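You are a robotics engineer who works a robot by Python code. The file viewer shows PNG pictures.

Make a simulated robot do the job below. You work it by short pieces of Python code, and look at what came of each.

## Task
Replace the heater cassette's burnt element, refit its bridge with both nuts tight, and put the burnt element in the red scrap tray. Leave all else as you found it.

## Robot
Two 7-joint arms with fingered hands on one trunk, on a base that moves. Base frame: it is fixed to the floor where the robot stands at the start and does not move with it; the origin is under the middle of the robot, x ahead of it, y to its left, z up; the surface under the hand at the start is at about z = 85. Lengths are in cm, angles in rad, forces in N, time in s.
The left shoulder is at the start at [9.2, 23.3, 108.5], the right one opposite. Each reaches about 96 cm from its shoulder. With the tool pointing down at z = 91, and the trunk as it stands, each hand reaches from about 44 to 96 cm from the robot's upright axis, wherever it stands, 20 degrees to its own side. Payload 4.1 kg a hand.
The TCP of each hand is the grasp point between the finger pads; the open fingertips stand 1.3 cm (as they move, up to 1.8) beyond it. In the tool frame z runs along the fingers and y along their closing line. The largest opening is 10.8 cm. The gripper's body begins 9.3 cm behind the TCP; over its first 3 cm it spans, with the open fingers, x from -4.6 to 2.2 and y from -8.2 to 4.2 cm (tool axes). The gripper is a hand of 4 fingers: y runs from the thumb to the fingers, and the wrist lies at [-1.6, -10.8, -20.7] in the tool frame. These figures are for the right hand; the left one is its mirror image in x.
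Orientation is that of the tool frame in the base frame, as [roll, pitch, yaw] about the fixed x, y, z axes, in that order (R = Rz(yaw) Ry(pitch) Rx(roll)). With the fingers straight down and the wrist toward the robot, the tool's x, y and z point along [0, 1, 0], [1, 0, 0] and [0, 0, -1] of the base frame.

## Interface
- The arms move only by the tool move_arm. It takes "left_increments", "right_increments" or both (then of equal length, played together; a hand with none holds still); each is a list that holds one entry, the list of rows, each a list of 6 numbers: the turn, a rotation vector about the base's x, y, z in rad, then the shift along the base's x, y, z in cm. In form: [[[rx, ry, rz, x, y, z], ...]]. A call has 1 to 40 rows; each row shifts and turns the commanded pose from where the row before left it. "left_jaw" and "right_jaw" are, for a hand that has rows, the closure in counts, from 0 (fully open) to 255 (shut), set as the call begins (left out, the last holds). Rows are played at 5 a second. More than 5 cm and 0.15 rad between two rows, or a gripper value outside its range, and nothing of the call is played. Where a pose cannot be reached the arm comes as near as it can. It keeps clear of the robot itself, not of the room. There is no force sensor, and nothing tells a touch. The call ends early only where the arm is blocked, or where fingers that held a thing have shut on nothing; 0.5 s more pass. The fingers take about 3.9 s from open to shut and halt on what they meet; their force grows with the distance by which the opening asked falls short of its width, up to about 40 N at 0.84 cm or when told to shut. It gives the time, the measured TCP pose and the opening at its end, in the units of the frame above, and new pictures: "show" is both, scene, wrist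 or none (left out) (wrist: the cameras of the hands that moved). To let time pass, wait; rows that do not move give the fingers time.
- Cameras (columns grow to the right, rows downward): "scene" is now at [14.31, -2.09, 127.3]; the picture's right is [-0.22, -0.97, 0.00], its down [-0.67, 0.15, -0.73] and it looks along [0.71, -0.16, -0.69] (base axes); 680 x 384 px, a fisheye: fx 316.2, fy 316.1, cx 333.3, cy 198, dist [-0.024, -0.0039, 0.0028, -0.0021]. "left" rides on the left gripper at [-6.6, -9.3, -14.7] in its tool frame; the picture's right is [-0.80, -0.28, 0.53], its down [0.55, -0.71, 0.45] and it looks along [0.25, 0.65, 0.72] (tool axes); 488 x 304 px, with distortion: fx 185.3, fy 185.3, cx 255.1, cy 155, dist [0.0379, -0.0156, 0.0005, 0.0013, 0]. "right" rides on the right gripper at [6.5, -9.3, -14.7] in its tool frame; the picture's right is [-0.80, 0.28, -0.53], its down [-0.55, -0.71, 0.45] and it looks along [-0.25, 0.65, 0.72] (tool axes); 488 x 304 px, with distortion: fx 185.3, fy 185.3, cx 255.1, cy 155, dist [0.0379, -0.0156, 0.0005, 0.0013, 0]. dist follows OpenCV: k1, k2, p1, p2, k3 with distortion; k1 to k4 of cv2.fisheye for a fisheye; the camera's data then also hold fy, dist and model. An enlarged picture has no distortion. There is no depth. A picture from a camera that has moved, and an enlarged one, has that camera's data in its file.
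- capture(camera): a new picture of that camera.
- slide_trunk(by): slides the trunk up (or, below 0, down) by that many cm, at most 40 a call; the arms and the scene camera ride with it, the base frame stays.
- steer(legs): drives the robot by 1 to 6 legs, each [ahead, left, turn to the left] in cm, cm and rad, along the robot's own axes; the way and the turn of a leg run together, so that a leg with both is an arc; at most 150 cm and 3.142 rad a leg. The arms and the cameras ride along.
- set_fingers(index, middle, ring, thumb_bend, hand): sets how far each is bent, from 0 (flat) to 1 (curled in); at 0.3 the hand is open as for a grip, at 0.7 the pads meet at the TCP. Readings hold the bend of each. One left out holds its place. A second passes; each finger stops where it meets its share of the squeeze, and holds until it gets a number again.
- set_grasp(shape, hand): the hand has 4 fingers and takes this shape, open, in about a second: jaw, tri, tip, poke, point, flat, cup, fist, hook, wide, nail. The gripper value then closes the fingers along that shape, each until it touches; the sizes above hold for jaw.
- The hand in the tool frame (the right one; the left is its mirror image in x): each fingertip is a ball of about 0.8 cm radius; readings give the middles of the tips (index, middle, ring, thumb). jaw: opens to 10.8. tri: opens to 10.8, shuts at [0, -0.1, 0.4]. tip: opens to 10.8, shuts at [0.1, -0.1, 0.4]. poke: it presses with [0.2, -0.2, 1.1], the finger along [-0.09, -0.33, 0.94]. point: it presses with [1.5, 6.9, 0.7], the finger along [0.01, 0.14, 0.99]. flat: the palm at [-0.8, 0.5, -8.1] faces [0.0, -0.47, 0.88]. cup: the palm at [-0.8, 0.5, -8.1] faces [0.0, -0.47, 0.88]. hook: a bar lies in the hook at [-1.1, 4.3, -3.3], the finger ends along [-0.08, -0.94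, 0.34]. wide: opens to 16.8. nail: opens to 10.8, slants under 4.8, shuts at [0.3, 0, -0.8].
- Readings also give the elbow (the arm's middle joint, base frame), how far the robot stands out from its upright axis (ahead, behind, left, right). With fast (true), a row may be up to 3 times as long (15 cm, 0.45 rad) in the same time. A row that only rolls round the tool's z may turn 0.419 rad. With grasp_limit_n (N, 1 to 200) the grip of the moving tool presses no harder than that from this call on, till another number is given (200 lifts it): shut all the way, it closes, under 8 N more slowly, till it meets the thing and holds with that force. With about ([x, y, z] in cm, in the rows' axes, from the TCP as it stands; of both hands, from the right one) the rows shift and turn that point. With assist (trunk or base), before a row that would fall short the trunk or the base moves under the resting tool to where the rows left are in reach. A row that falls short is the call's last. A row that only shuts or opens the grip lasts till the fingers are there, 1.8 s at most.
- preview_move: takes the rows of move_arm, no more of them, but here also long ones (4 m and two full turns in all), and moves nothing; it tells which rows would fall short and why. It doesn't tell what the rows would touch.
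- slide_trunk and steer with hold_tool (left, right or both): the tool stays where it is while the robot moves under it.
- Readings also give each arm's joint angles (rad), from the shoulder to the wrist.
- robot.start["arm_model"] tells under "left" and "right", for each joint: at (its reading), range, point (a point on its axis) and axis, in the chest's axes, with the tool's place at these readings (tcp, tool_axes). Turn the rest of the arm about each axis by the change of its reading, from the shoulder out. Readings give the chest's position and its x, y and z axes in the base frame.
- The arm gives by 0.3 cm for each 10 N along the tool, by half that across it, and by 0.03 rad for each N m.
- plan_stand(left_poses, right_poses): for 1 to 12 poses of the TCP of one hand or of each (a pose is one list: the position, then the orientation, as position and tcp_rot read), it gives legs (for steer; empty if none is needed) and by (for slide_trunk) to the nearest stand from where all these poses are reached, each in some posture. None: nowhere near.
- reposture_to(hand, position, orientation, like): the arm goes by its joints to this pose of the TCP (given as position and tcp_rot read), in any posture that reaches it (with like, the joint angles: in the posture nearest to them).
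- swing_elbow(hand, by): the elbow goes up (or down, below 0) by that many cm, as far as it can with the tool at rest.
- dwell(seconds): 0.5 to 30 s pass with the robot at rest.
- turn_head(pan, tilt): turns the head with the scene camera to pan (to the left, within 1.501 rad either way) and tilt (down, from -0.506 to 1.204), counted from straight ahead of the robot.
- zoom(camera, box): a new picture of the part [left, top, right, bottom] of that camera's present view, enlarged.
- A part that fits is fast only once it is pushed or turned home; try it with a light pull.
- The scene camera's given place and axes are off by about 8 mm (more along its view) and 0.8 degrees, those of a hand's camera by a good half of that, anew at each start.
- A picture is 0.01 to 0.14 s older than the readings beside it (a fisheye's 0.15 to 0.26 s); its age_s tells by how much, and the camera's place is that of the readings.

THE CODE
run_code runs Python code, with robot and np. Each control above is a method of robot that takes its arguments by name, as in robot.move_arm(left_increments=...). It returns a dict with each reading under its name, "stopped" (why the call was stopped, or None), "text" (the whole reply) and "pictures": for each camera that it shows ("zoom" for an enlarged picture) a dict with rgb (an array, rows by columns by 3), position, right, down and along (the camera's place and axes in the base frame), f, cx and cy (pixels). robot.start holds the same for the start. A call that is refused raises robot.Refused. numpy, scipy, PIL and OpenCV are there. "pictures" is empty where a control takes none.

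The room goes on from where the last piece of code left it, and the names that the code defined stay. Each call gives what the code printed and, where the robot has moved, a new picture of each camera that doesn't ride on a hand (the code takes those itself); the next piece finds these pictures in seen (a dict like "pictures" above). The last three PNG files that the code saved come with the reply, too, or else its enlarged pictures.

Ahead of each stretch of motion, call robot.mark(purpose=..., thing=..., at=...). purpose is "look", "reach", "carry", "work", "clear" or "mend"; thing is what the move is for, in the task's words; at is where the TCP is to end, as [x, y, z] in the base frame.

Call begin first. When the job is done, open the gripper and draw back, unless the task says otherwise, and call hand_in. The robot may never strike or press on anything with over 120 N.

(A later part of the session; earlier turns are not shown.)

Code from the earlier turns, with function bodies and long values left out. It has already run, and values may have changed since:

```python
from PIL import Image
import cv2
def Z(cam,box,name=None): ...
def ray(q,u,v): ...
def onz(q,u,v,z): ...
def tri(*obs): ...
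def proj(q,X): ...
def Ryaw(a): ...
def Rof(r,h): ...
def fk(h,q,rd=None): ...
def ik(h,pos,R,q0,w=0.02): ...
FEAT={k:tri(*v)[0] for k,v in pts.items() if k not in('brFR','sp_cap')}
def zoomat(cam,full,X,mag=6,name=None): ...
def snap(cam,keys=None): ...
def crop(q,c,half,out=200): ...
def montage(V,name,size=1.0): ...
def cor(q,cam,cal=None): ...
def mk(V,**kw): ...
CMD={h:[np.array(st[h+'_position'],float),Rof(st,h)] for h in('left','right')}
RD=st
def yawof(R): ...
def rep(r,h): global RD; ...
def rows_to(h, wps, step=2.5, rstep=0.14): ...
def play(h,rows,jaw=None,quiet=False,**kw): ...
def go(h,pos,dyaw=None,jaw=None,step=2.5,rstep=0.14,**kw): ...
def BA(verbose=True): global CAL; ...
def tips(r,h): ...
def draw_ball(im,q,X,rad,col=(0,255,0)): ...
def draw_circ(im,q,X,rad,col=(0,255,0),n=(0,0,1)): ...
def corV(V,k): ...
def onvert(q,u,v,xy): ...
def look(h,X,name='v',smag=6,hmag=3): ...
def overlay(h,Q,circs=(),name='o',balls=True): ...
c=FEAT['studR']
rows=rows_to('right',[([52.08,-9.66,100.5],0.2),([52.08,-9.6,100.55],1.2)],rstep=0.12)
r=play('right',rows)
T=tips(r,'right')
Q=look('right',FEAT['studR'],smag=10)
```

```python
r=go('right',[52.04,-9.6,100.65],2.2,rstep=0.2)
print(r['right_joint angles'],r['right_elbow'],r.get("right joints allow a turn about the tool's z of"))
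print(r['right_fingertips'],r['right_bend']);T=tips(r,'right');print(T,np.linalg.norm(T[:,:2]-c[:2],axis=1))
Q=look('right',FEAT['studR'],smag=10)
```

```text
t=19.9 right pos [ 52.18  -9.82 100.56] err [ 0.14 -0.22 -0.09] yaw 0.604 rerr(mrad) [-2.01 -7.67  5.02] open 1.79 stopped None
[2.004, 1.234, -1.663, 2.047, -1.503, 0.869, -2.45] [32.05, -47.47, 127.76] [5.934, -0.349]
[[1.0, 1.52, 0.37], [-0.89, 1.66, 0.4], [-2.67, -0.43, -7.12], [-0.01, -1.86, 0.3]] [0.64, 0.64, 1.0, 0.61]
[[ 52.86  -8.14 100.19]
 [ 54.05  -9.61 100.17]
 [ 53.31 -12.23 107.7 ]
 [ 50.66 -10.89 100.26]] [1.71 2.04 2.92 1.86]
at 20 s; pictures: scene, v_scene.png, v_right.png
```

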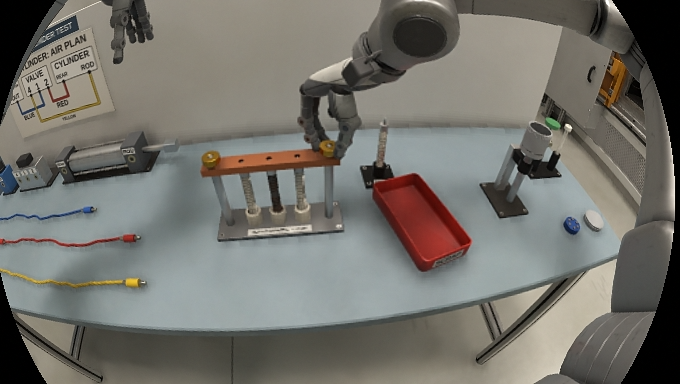

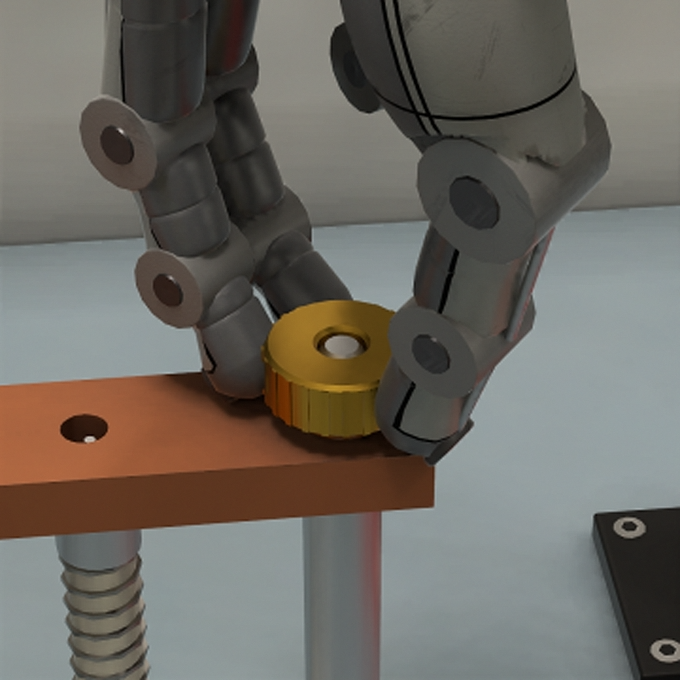

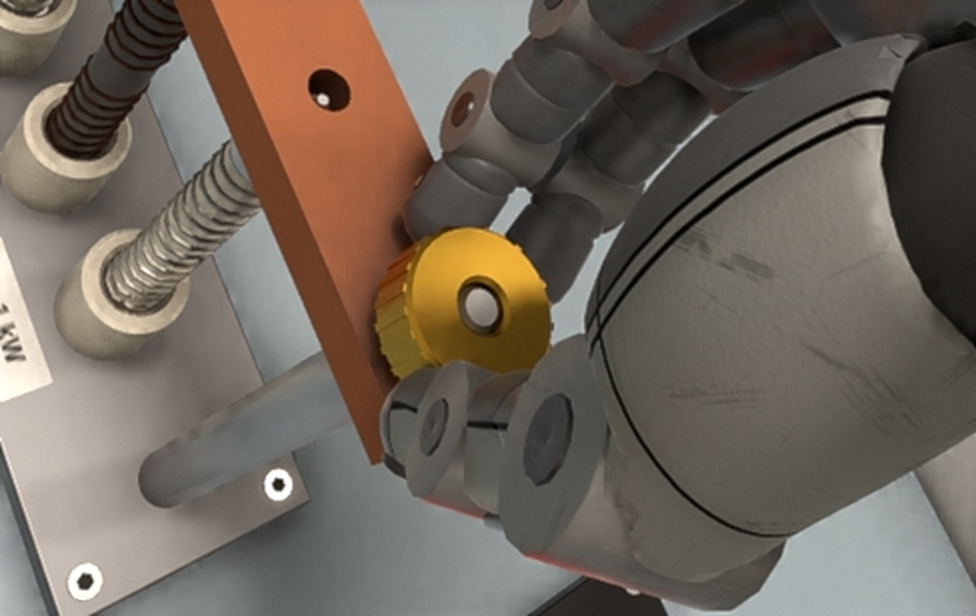

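```python
TURN={'right':3.6,'left':0}
def nutcrop(X,name=None):
    full=robot.capture(camera='scene')['pictures']['scene']
    q=cor(zoomat('scene',cor(full,'scene'),np.array(X,float),12),'scene')
    d=(np.array(X)-q['position'])@q['along']
    t,s=crop(q,proj(q,X),2.5*q['f']/d,500)
    if name: Image.fromarray(t).save(name+'.png')
    return t
NC=[nutcrop(FEAT['studR'])]
r=play('right',[[0]*6],jaw=155)
r=play('right',rows_to('right',[([52.04,-9.6,100.95],-0.3),([52.06,-9.64,100.95],-3.6),([52.06,-9.64,100.6],-0.3)],rstep=0.3))
r=play('right',[[0]*6],jaw=255,grasp_limit_n=20)
print(r['right_fingertips'],r['right_joint angles'],r['right_elbow'])
r=go('right',[52.0,-9.55,100.85],4.2,rstep=0.25);TURN['right']+=4.2
print(r['right_fingertips'],r['right_joint angles'],r['right_elbow'])
NC.append(nutcrop(FEAT['studR']))
Q=look('right',FEAT['studR'],smag=10)
Image.fromarray(np.hstack(NC[-2:])).save('nc.png')
```

```text
t=22.2 right pos [ 51.85  -9.61 100.71] err [-0.19 -0.01  0.06] yaw 0.599 rerr(mrad) [ 1.01 -6.8   0.01] open 4.39 stopped None
Traceback (most recent call last):
  File "code21", line 11, in <module>
    r=play('right',rows_to('right',[([52.04,-9.6,100.95],-0.3),([52.06,-9.64,100.95],-3.6),([52.06,-9.64,100.6],-0.3)],rstep=0.3))
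  File "code9", line 29, in play
    r=robot.move_arm(**a,**kw)
Refused: row 1 steps farther than a row can; nothing moved
at 22 s; pictures: scene, 137_zoom.png
```

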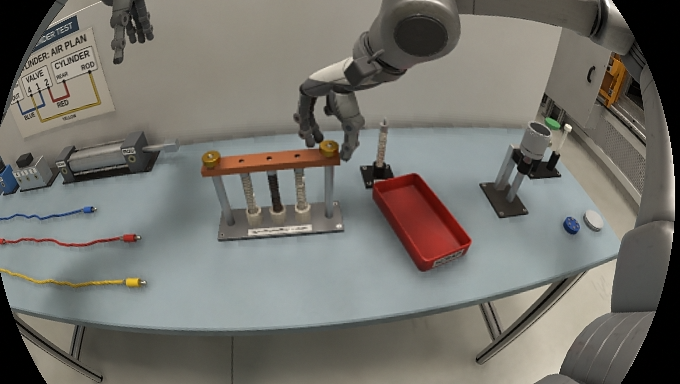

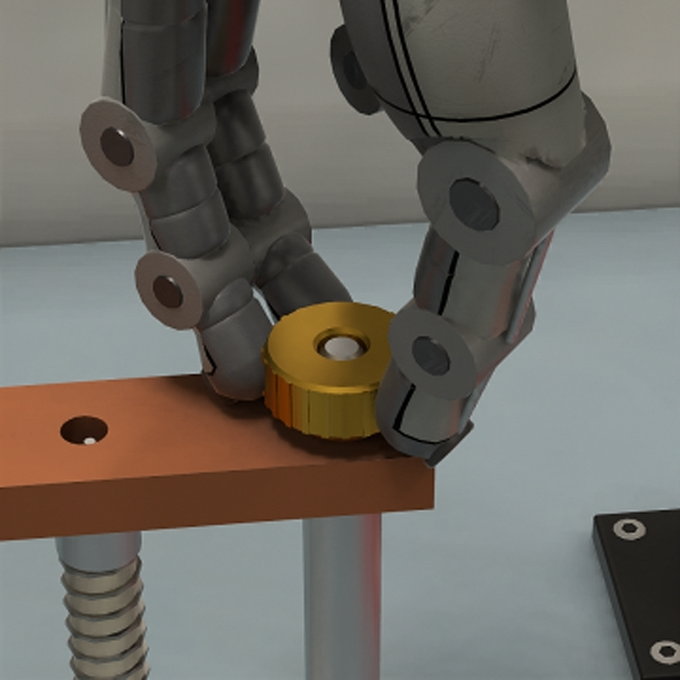

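```python
def roll_rows(a,rs,d0=(0,0,0),d1=(0,0,0),dz=0.0):
    s=np.sign(a);mid=a-2*s*0.14;n=int(np.ceil(abs(mid)/rs))
    return [[0,0,s*0.14,*d0]]+[[0,0,mid/n,0,0,dz/n]]*n+[[0,0,s*0.14,*d1]]
r=play('right',roll_rows(-4.2,0.3,(0,0,0.3),(0.02,-0.04,-0.35)))
r=play('right',[[0]*6],jaw=255,grasp_limit_n=20)
print(r['right_fingertips'],r['right_joint angles'],r['right_elbow'])
Q=look('right',FEAT['studR'],smag=6)
```

```text
t=26.3 right pos [ 51.85  -9.57 100.7 ] err [-0.21  0.07  0.1 ] yaw 2.684 rerr(mrad) [-1.74  5.52  1.99] open 4.44 stopped None
t=29.0 right pos [ 52.01  -9.58 100.58] err [-0.05  0.06 -0.02] yaw 2.686 rerr(mrad) [-1.74  5.52  3.99] open 1.94 stopped None
[[1.02, 1.59, 0.45], [-1.08, 1.54, 0.22], [-2.72, -0.53, -7.0], [-0.1, -1.96, 0.26]] [2.114, 0.862, -2.166, 1.517, -0.276, 1.468, 0.981] [38.79, -35.46, 130.36]
at 29 s; pictures: scene, v_scene.png, v_right.png
```

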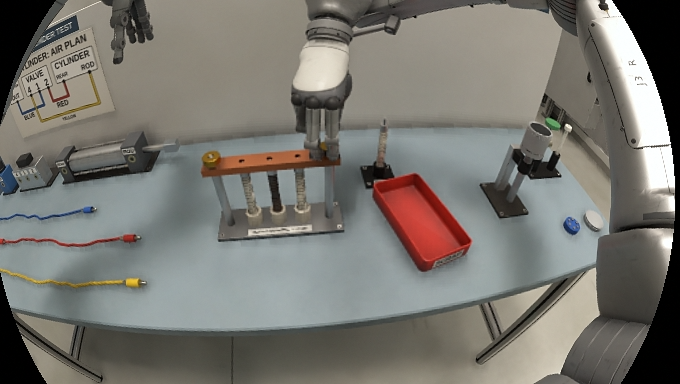

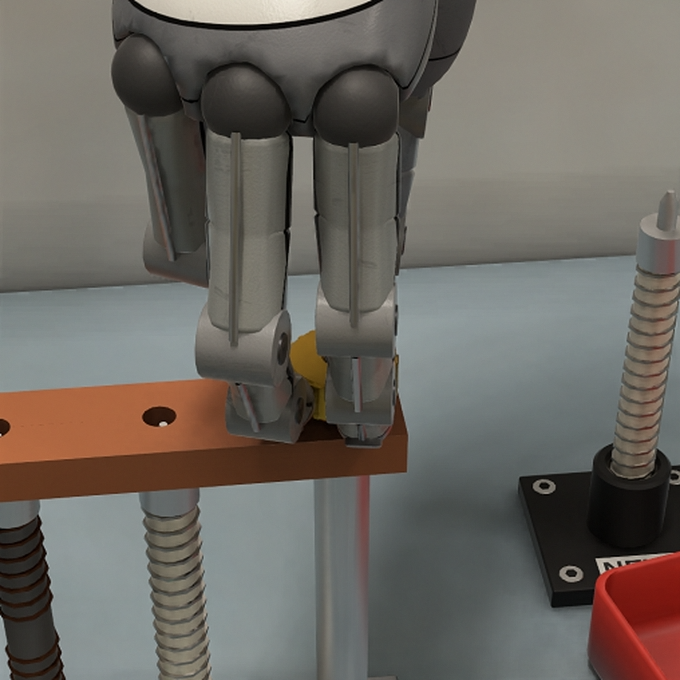

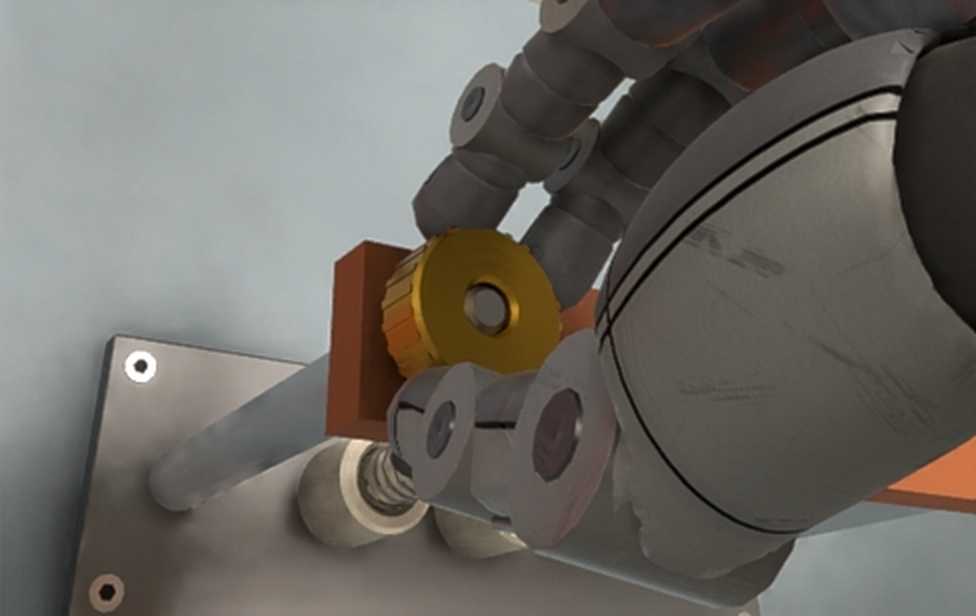

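```python
r=play('right',roll_rows(4.2,0.25,(0.04,0.03,0.1),(0,0,0.15)));TURN['right']+=4.2
print(r['right_fingertips'],r['right_joint angles'],r['right_elbow'])
NC.append(nutcrop(FEAT['studR']))
Q=look('right',FEAT['studR'],smag=10)
Image.fromarray(np.hstack(NC[-2:])).save('nc.png')
```

```text
t=33.1 right pos [ 52.13  -9.62 100.86] err [ 0.03 -0.01  0.01] yaw 0.602 rerr(mrad) [ 3.35 -1.34  3.  ] open 1.93 stopped None
[[0.86, 1.51, 0.33], [-0.94, 1.57, 0.44], [-2.77, -0.44, -7.16], [-0.08, -1.98, 0.24]] [1.986, 1.234, -1.635, 2.042, -1.497, 0.885, -2.454] [32.4, -47.61, 127.56]
at 33 s; pictures: scene, v_scene.png, v_right.png, nc.png
```

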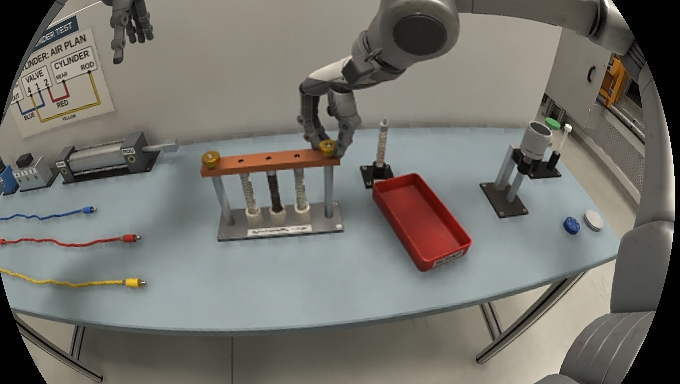

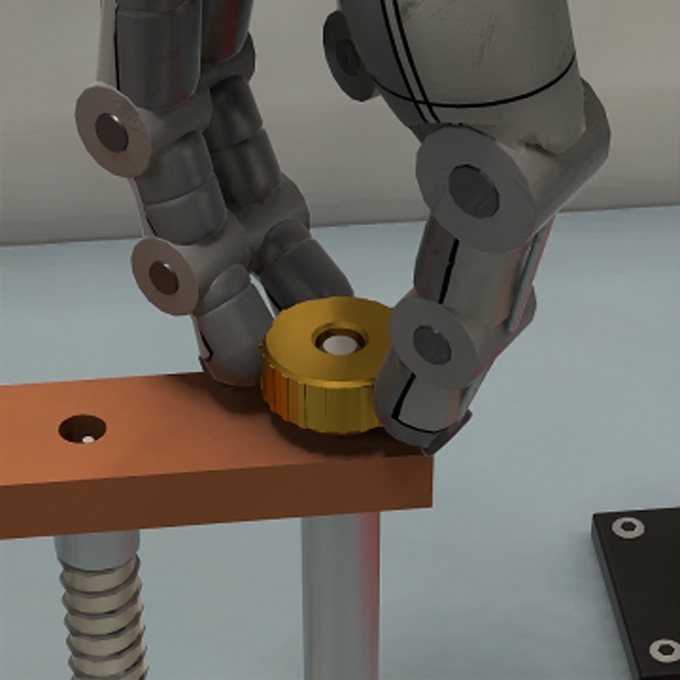

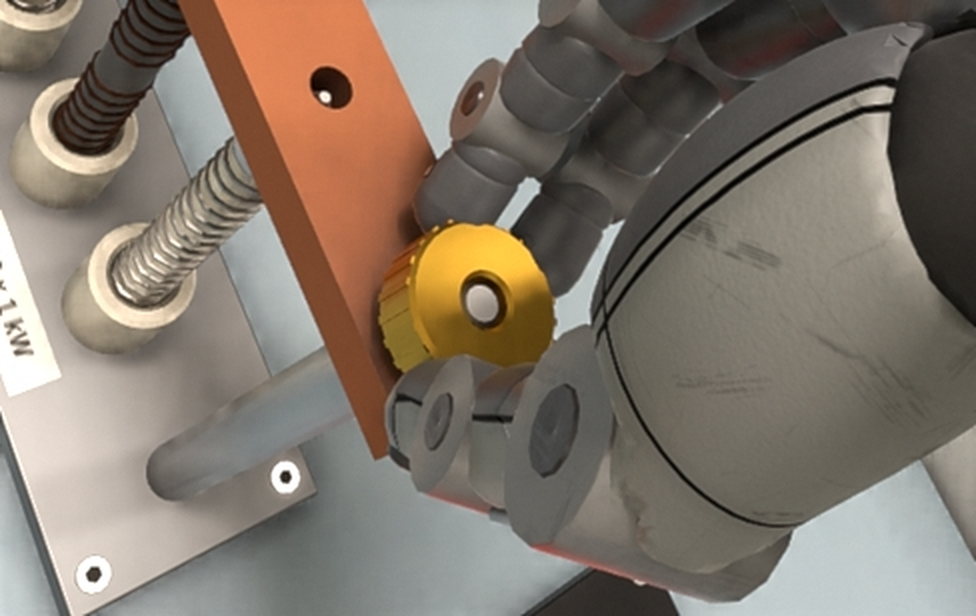

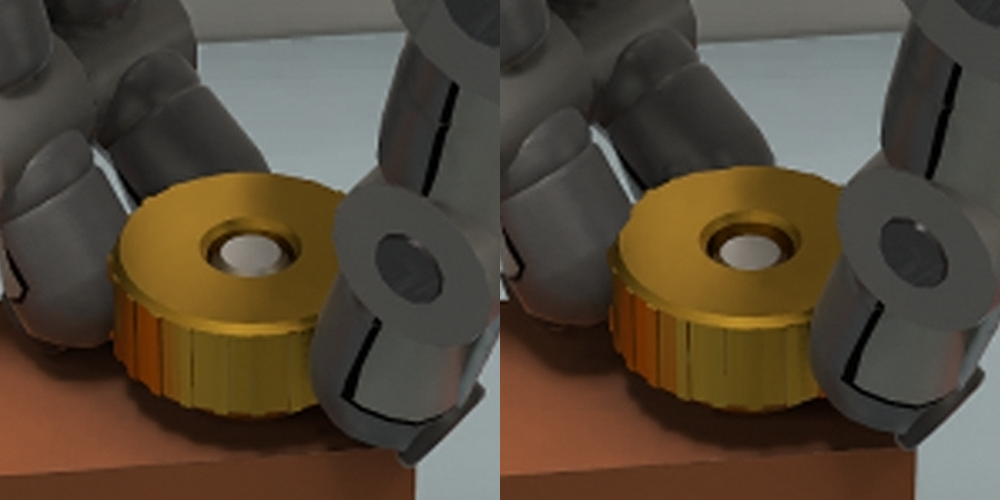

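```python
def nutrise(t):
    hsv=cv2.cvtColor(t,cv2.COLOR_RGB2HSV).astype(float)
    m=((hsv[...,0]>15)&(hsv[...,0]<35)&(hsv[...,1]>120)&(hsv[...,2]>50))
    tops=[np.argmax(m[:,x]) for x in range(235,266) if m[:,x].any()]
    return (178-np.median(tops))/86 if tops else None
print([nutrise(t) for t in NC])
def stroke_off(h,X,back,fwd,zg,bias=0.3):
    play(h,[[0]*6],jaw=155)
    play(h,roll_rows(-back,0.35,(0,0,0.1),(0,0,zg-CMD[h][0][2]-0.1)))
    r=play(h,[[0]*6],jaw=255,grasp_limit_n=20)
    assert 1.6<r[h+'_opening']<2.6 and not r['stopped']
    r=play(h,roll_rows(fwd,0.28,(0,0,bias*.4),(0,0,bias*.6)));TURN[h]+=fwd
    NC.append(nutcrop(X));z=nutrise(NC[-1]);print('turns',TURN[h]/2/np.pi,'rise',z)
    return z,r
z,r=stroke_off('right',FEAT['studR'],4.9,4.9,100.65)
Image.fromarray(np.hstack(NC[-2:])).save('nc.png')
```

```text
[np.float64(0.06976744186046512), np.float64(0.1511627906976744)]
t=34.5 right pos [ 51.96  -9.57 100.9 ] err [-0.14  0.04  0.05] yaw 0.602 rerr(mrad) [ 3.35 -1.34  3.  ] open 4.11 stopped None
t=38.2 right pos [ 52.07  -9.5  100.88] err [-0.03  0.11  0.23] yaw 1.982 rerr(mrad) [ 3.38 10.21 -0.03] open 4.2 stopped None
t=39.9 right pos [ 52.05  -9.55 100.7 ] err [-0.05  0.06  0.05] yaw 1.987 rerr(mrad) [5.48 7.87 4.98] open 1.94 stopped None
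t=44.2 right pos [ 52.12  -9.62 100.77] err [ 0.02 -0.01 -0.18] yaw 0.607 rerr(mrad) [ 0.21 -7.36  8.01] open 1.79 stopped None
turns 2.021267777267071 rise 0.2558139534883721
at 44 s; pictures: scene, nc.png
```

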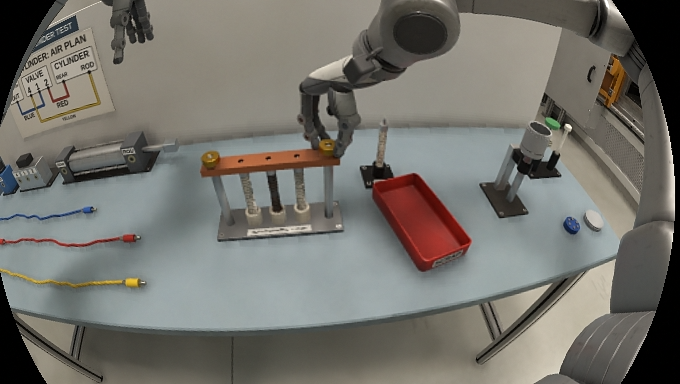

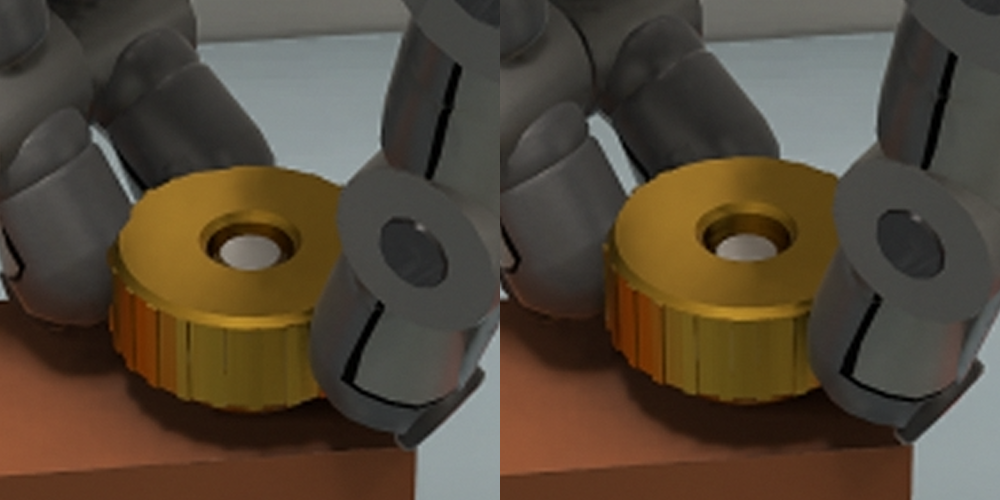

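```python
z,r=stroke_off('right',FEAT['studR'],4.9,4.9,100.72,0.35)
Image.fromarray(np.hstack(NC[-2:])).save('nc.png')
```

```text
t=45.6 right pos [ 52.11  -9.5  101.13] err [0.01 0.11 0.18] yaw 0.599 rerr(mrad) [ 3.75 -3.72 -0.  ] open 4.26 stopped None
t=49.5 right pos [ 52.17  -9.53 100.84] err [0.07 0.08 0.12] yaw 1.981 rerr(mrad) [ 3.04  3.51 -1.  ] open 4.25 stopped None
t=51.2 right pos [ 52.21  -9.5  100.79] err [0.11 0.11 0.07] yaw 1.983 rerr(mrad) [3.83 1.68 1.  ] open 1.98 stopped None
t=55.6 right pos [ 52.15  -9.78 100.95] err [ 0.05 -0.17 -0.12] yaw 0.606 rerr(mrad) [-0.1  -5.15  7.01] open 1.85 stopped None
turns 2.801126998417358 rise 0.3372093023255814
at 56 s; pictures: scene, nc.png
```

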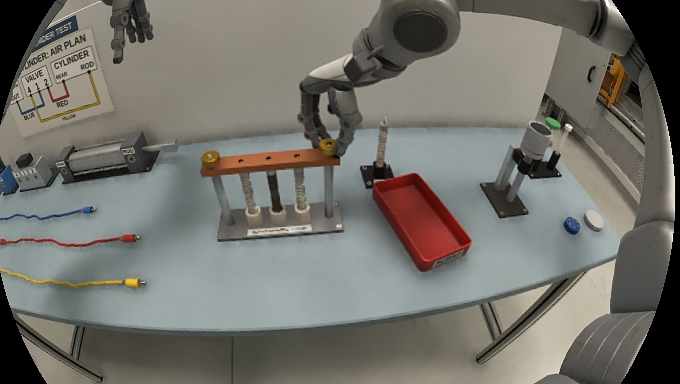

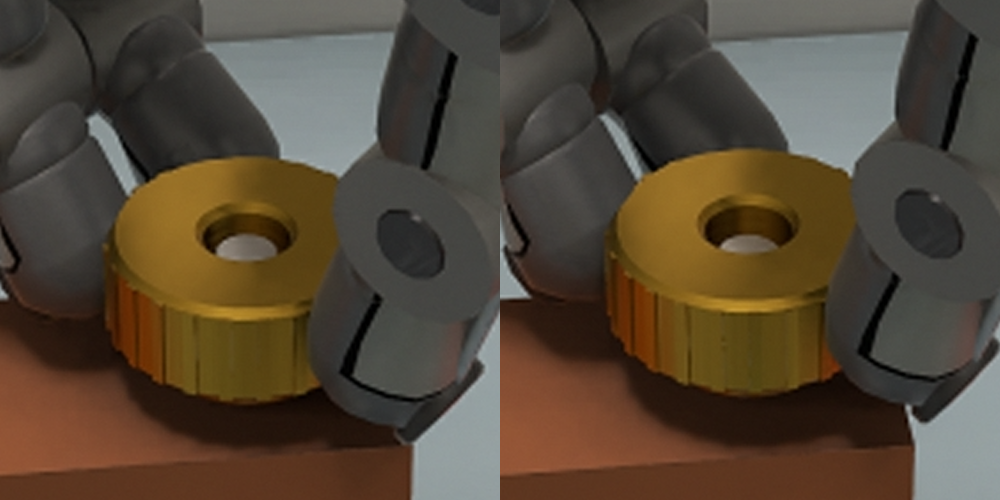

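```python
z,r=stroke_off('right',FEAT['studR'],4.9,4.9,100.8,0.35)
Image.fromarray(np.hstack(NC[-2:])).save('nc.png')
```

```text
t=57.1 right pos [ 51.87  -9.56 101.13] err [-0.23  0.05  0.06] yaw 0.603 rerr(mrad) [4.43 0.61 4.  ] open 4.32 stopped None
t=60.8 right pos [ 52.06  -9.47 100.79] err [-0.04  0.14 -0.01] yaw 1.977 rerr(mrad) [ 0.92  0.4  -5.  ] open 4.32 stopped None
t=62.7 right pos [ 52.07  -9.52 100.81] err [-0.03  0.09  0.01] yaw 1.983 rerr(mrad) [4.24 0.76 1.  ] open 1.68 stopped None
t=67.0 right pos [ 52.02  -9.62 101.13] err [-0.08 -0.01 -0.02] yaw 0.601 rerr(mrad) [-1.76 -6.28  2.01] open 1.64 stopped None
turns 3.580986219567645 rise 0.4418604651162791
at 67 s; pictures: scene, nc.png
```

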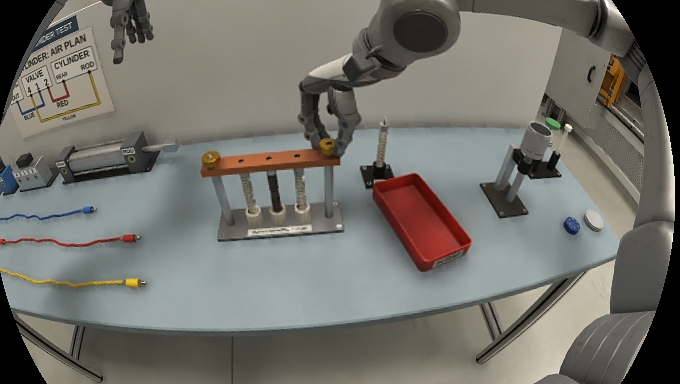

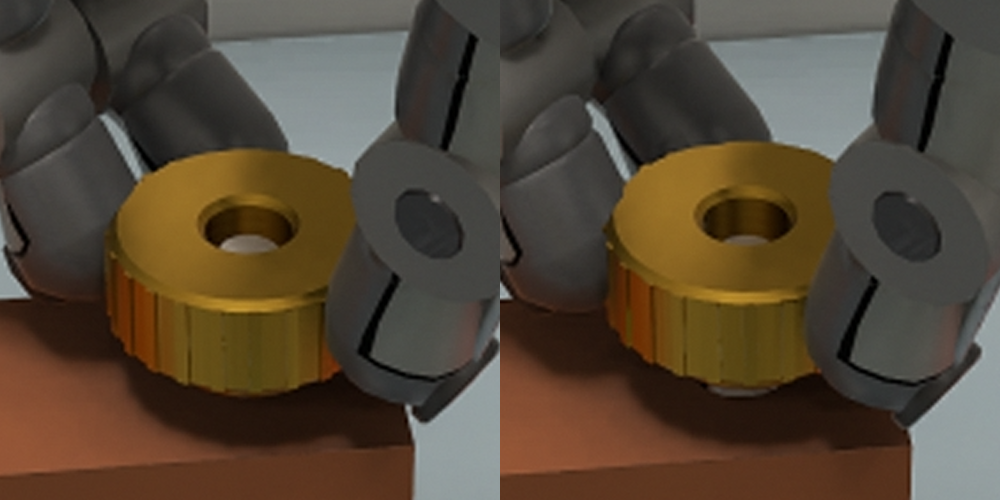

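```python
z,r=stroke_off('right',FEAT['studR'],4.9,4.9,101.05,0.4)
print(r['right_fingertips'])
Image.fromarray(np.hstack(NC[-2:])).save('nc.png')
```

```text
t=68.7 right pos [ 51.97  -9.43 101.33] err [-0.13  0.18  0.18] yaw 0.596 rerr(mrad) [-0.12 -5.15 -2.99] open 4.22 stopped None
t=72.2 right pos [ 52.07  -9.58 101.14] err [-0.03  0.03  0.09] yaw 1.978 rerr(mrad) [ 0.12  2.23 -4.  ] open 4.18 stopped None
t=74.7 right pos [ 52.19  -9.43 101.11] err [0.09 0.18 0.06] yaw 1.983 rerr(mrad) [4.24 0.76 1.  ] open 2.01 stopped None
t=79.1 right pos [ 52.02  -9.63 101.4 ] err [-0.08 -0.02 -0.05] yaw 0.606 rerr(mrad) [ 2.37 -3.45  7.  ] open 1.86 stopped None
turns 4.360845440717932 rise 0.7906976744186046
[[1.03, 1.61, 0.42], [-1.02, 1.59, 0.35], [-2.7, -0.4, -7.14], [-0.06, -1.92, 0.27]]
at 79 s; pictures: scene, nc.png
```

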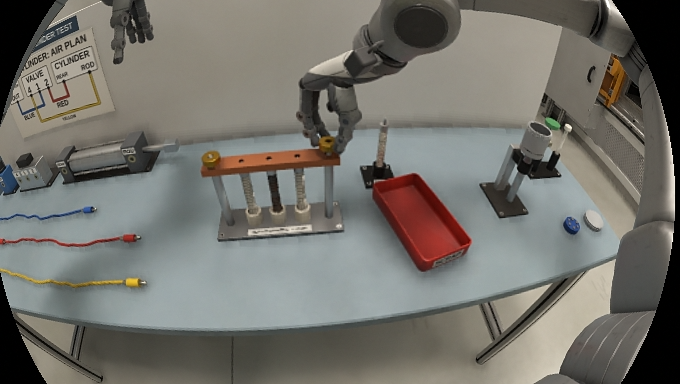

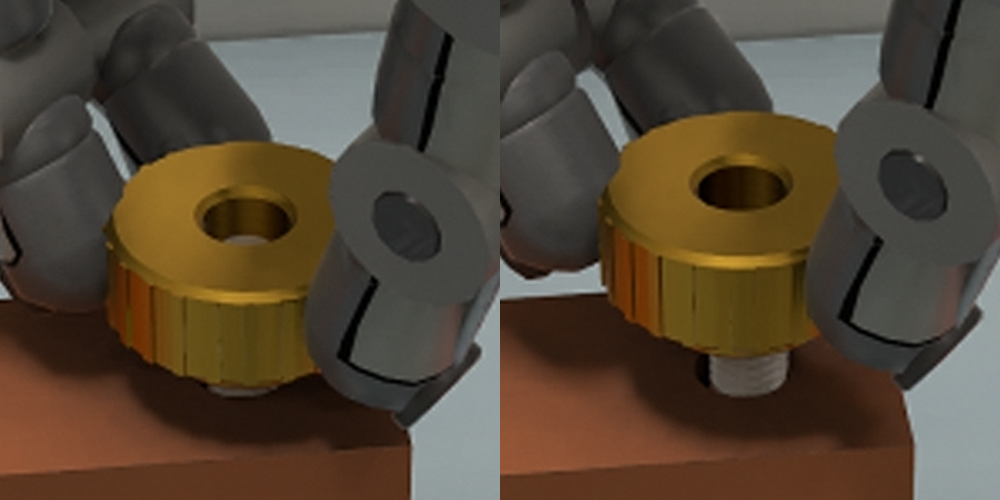

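```python
robot.mark(purpose='carry',thing='right nut',at=[41,-9,86.6])
rows=rows_to('right',[([52.1,-9.61,103.6],None),([43,-9.2,103],None),([41,-9,98],None),([41,-9,86.6],None)])
print(robot.preview_move(right_increments=[[list(map(float,w)) for w in rows]])['text'])
r=go('right',[52.1,-9.61,103.4],step=0.5)
Q=look('right',FEAT['studR']+[0,0,1.5],smag=10)
```

```text
every row is in reach
right fingertips at the last pose, as now bent (base frame): [[41.7, -7.2, 86.2], [42.8, -8.8, 86.2], [42.1, -11.4, 93.7], [39.4, -10.1, 86.3]]
t=80.4 right pos [ 52.    -9.47 103.47] err [-0.1   0.14  0.07] yaw 0.602 rerr(mrad) [5.26 1.18 2.99] open 1.99 stopped None
at 80 s; pictures: scene, v_scene.png, v_right.png
```

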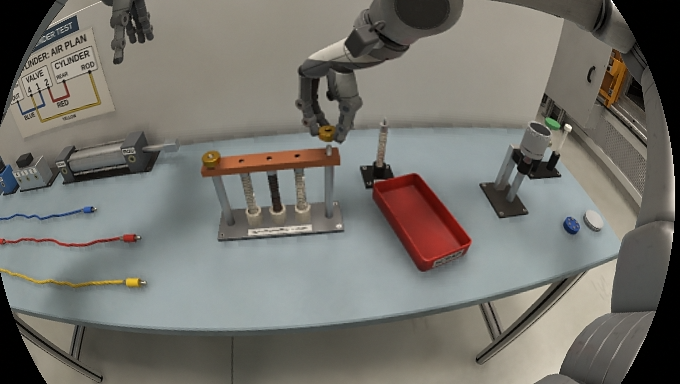

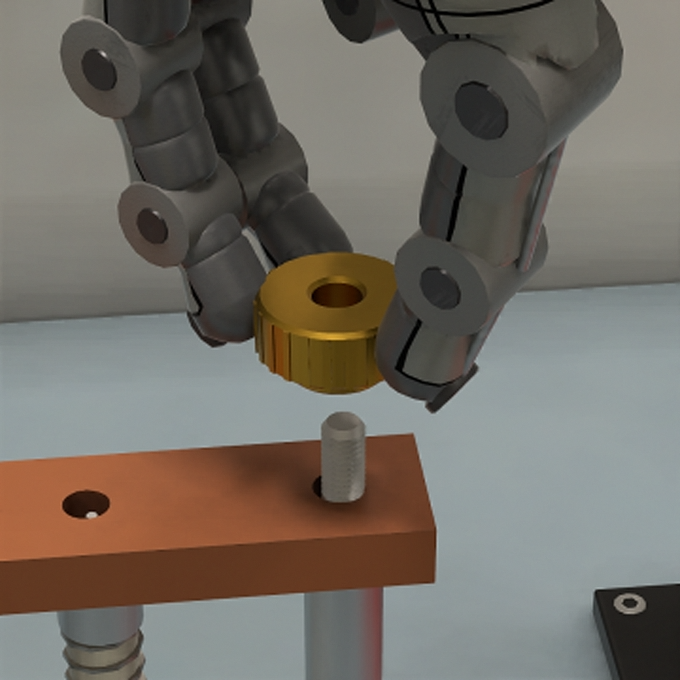

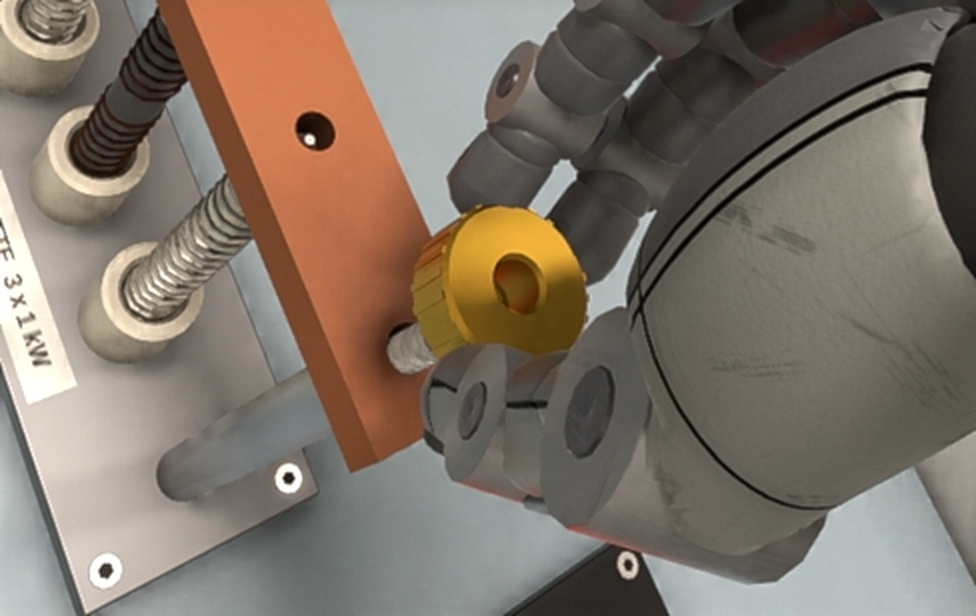

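```python
V=snap('right');V7=V
r=play('right',rows_to('right',[([46,-9.3,103.4],None),([42.5,-9.1,101.5],None),([41,-9,97.5],None),([41,-9,88.0],None)],step=2.2))
print(r['right_joint angles'],r['right_elbow'],r['chest position'])
V=snap('right');V8=V
Image.fromarray(np.vstack([montage(V7,None),montage(V8,None)])).save('m.png')
Q=look('right',[41,-9,87.5],smag=7)
```

```text
t=83.3 right pos [40.72 -8.85 87.99] err [-0.28  0.15 -0.01] yaw 0.602 rerr(mrad) [5.26 1.18 2.99] open 2.06 stopped None
[1.861, 1.121, -1.658, 2.471, -2.058, 0.955, -1.766] [36.41, -45.7, 124.15] [0.45, 0.03, 106.45]
at 83 s; pictures: scene, m.png, v_scene.png, v_right.png
```

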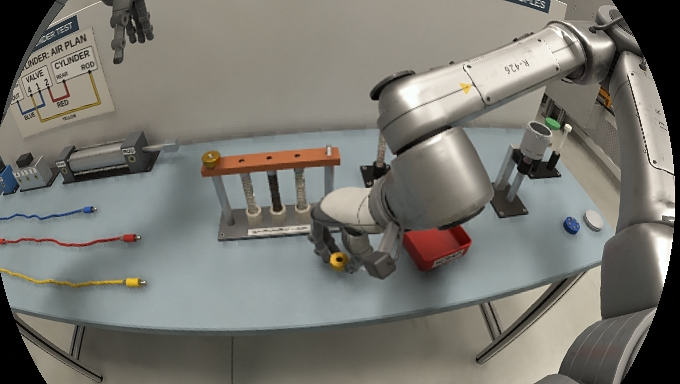

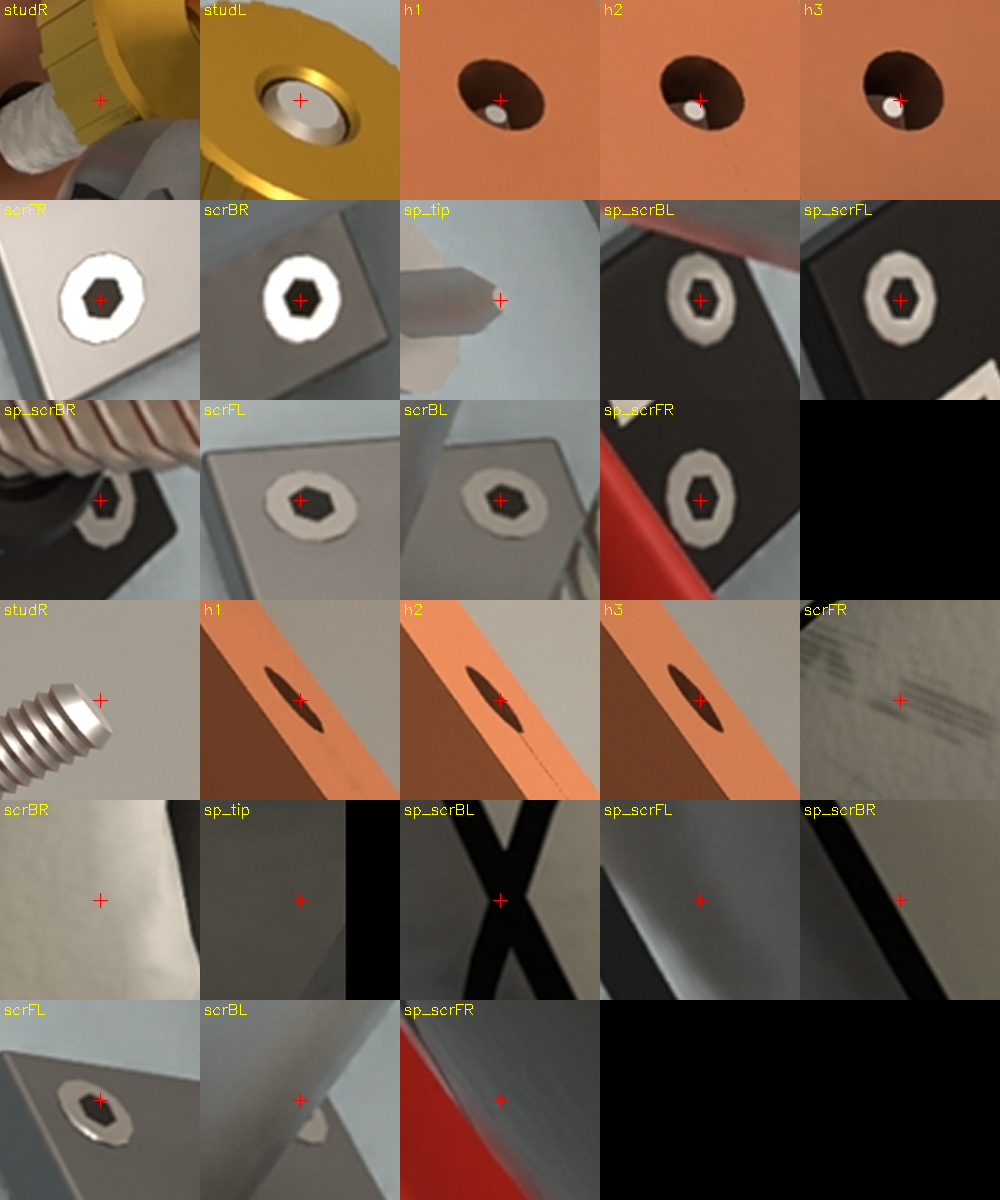

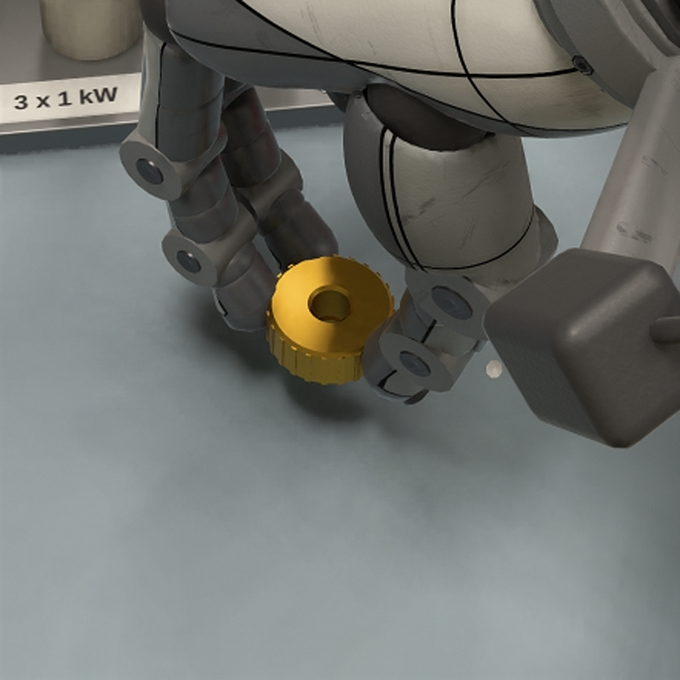

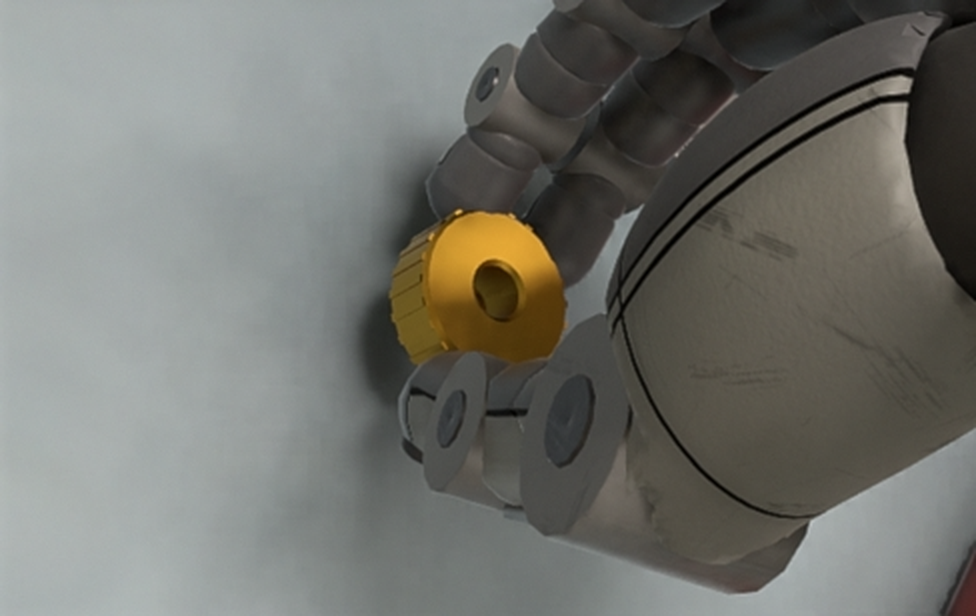

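```python
mk(V7,studL=(307.5,104.5),h1=(501,94.5),h2=(702.5,93),h3=(903.5,90.5),scrFR=(102,297.5),scrBR=(302,299),sp_tip=(498.5,297.5),sp_scrBL=(703,299),sp_scrFL=(902,298),scrFL=(311.5,504.5),scrBL=(507,501.5),sp_scrFR=(702.5,498.5))
mk(V8,h1=(294,699.5),h2=(494.5,699.5),h3=(695.5,698.5),scrFL=(97,1111))
BA()
r=go('right',[41,-9,86.5],step=0.5)
Q=look('right',[41,-9,86.5],smag=7)
```

```text
cost 27.471195497222464
scene [-0.46 -0.22  0.96] [-11.77   2.06 -11.05] sd [0.13 0.27 0.26] [2.64 2.55 2.25]
left [-0.11  0.08  0.15] [-1.44 -2.06  2.18] sd [0.29 0.2  0.25] [4.34 4.8  6.09]
right [-0.02 -0.25  0.23] [-0.42  2.68 -5.91] sd [0.19 0.16 0.25] [1.5  1.23 1.62]
h1 [53.22  3.3  99.27] [0.05 0.04 0.35]
h2 [52.85 -0.86 99.27] [0.04 0.03 0.35]
h3 [52.45 -5.02 99.28] [0.03 0.02 0.35]
scrBL [56.45  8.88 86.04] [0.07 0.06 0.36]
scrBR [ 54.54 -11.27  86.04] [0.03 0.03 0.36]
scrFL [51.09  9.39 86.03] [0.06 0.06 0.36]
scrFR [ 49.2  -10.76  86.04] [0.03 0.03 0.36]
sp_scrBL [ 63.45 -19.5   86.07] [0.04 0.04 0.36]
sp_scrBR [ 62.99 -24.26  86.07] [0.04 0.05 0.36]
sp_scrFL [ 58.7  -19.05  86.07] [0.03 0.03 0.36]
sp_scrFR [ 58.25 -23.81  86.07] [0.04 0.04 0.36]
sp_tip [ 60.86 -21.66  99.08] [0.03 0.03 0.35]
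studL [ 53.58   7.76 100.78] [0.06 0.05 0.35]
studR [ 52.    -9.59 100.79] [0.02 0.02 0.35]
[]
[[-0.   -0.    0.   -0.08  0.01 -0.08]
 [ 0.01  0.01 -0.01 -1.21 -0.01  0.1 ]
 [-0.    0.    0.   -0.03 -0.04  0.04]
 [-0.05 -0.04  0.   -0.2  -1.07  1.25]
 [ 0.06 -0.   -0.    1.02  2.23  0.4 ]
 [-0.01  0.01  0.   -0.41 -0.55 -1.85]
 [-0.02  0.03 -0.    0.51 -0.73 -0.24]
 [ 0.   -0.01  0.01  0.27  0.19  0.23]]
t=84.4 right pos [40.96 -8.81 86.47] err [-0.04  0.19 -0.03] yaw 0.602 rerr(mrad) [5.26 1.18 2.99] open 2.01 stopped None
at 84 s; pictures: scene, v_scene.png, v_right.png
```

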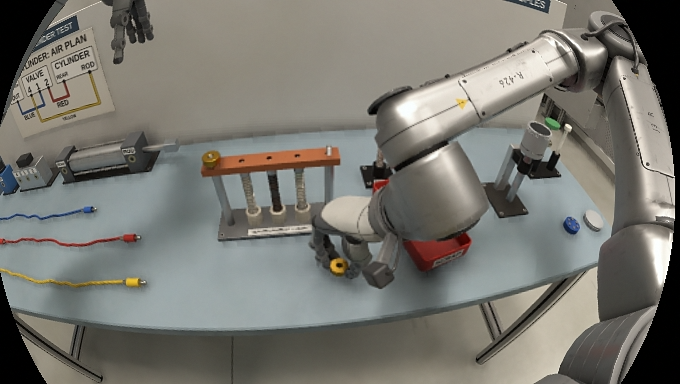

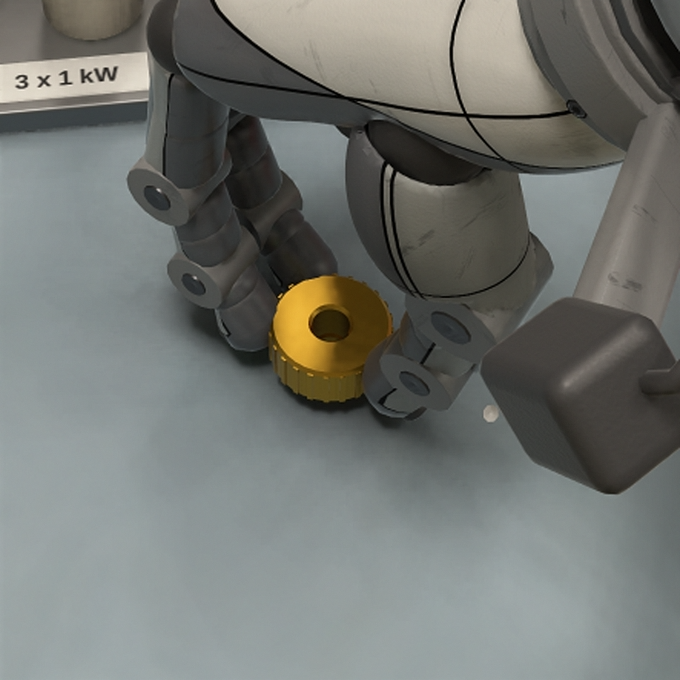

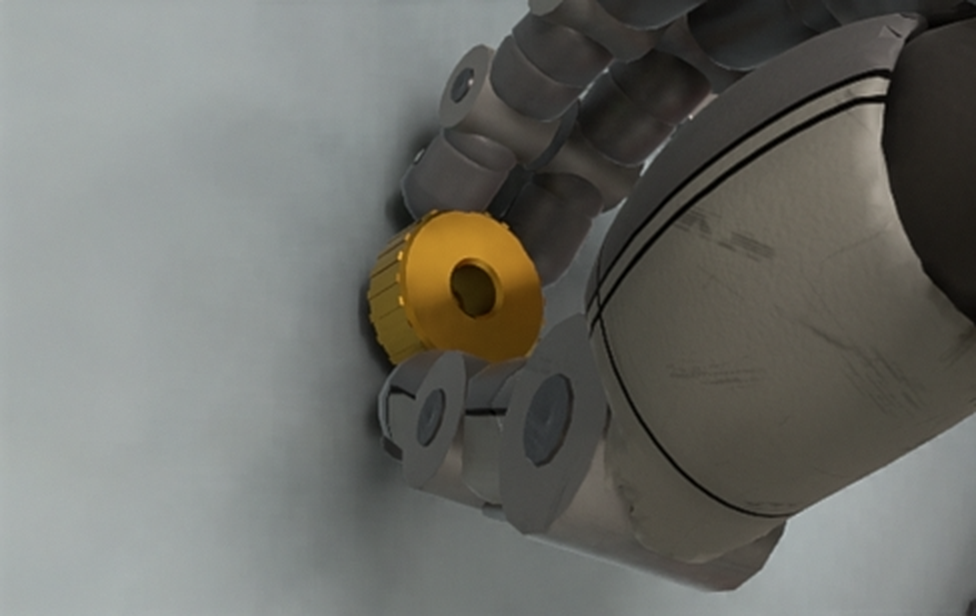

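```python
r=go('right',[41,-9,86.28],step=0.5)
robot.mark(purpose='clear',thing='right nut',at=[44,-22,106])
r=play('right',[[0]*6],jaw=150)
print(r['right_fingertips'])
Q=look('right',[41,-9,86.5],smag=7)
```

```text
t=85.1 right pos [40.9  -8.92 86.42] err [-0.1   0.08  0.14] yaw 0.602 rerr(mrad) [5.26 1.18 2.99] open 2.02 stopped None
t=86.5 right pos [40.86 -8.89 86.31] err [-0.14  0.11  0.03] yaw 0.602 rerr(mrad) [5.26 1.18 2.99] open 4.49 stopped None
[[0.93, 2.98, 0.39], [-1.02, 3.04, 0.39], [-2.69, -0.81, -6.11], [-0.32, -3.11, 0.26]]
at 87 s; pictures: scene, v_scene.png, v_right.png
```

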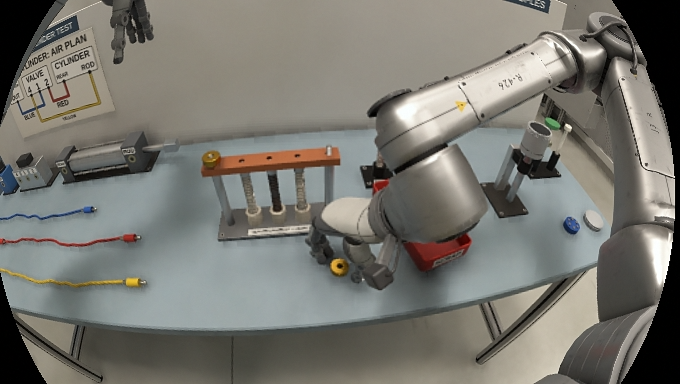

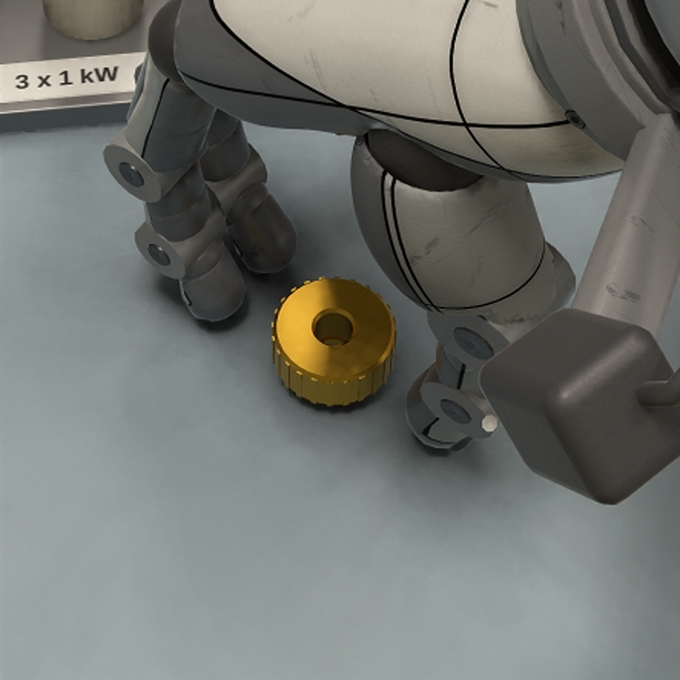

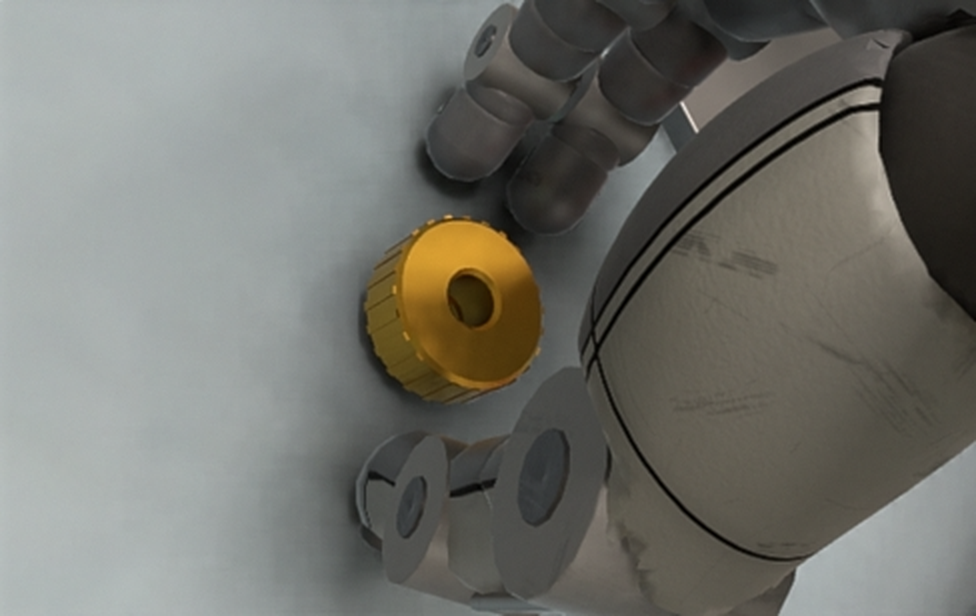

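```python
NUT={'right':tri((Q['scene'],333,327),(Q['right'],236.3,148.8))};print(NUT)
r=play('right',rows_to('right',[([41,-9,90],None),([41.5,-12,98],None),([45,-21,105],None)],step=2.5))
robot.mark(purpose='reach',thing='left nut',at=[53.6,7.8,100.5])
r=robot.set_grasp(shape='tri',hand='left');rep(r,'left')
r=go('left',[59,13,110],-1.1,jaw=135)
print(r['left_joint angles'],r['left_elbow'],r.get("left joints allow a turn about the tool's z of"))
V9=snap('left');montage(V9,'m',1.3);Image.fromarray(V9['full']['rgb']).resize((976,608)).save('f.png')
```

```text
{'right': (array([40.52, -8.75, 87.04]), [0.08, 0.08])}
t=89.7 right pos [ 44.86 -20.94 105.08] err [-0.14  0.06  0.08] yaw 0.602 rerr(mrad) [5.26 1.18 2.99] open 4.6 stopped None
t=90.6 left pos [ 67.    20.04 117.05] err [-0.02  0.06 -0.02] yaw 0.000 rerr(mrad) [2. 0. 0.] open 10.55 stopped None
t=93.3 left pos [ 59.05  13.29 110.08] err [0.05 0.29 0.08] yaw -1.098 rerr(mrad) [-6.38 -5.5   1.99] open 4.92 stopped None
[1.321, 0.969, -0.496, 1.95, 1.714, -1.564, 0.192] [39.73, 46.53, 110.28] [2.618, -3.491]
at 93 s; pictures: scene, m.png, f.png
```

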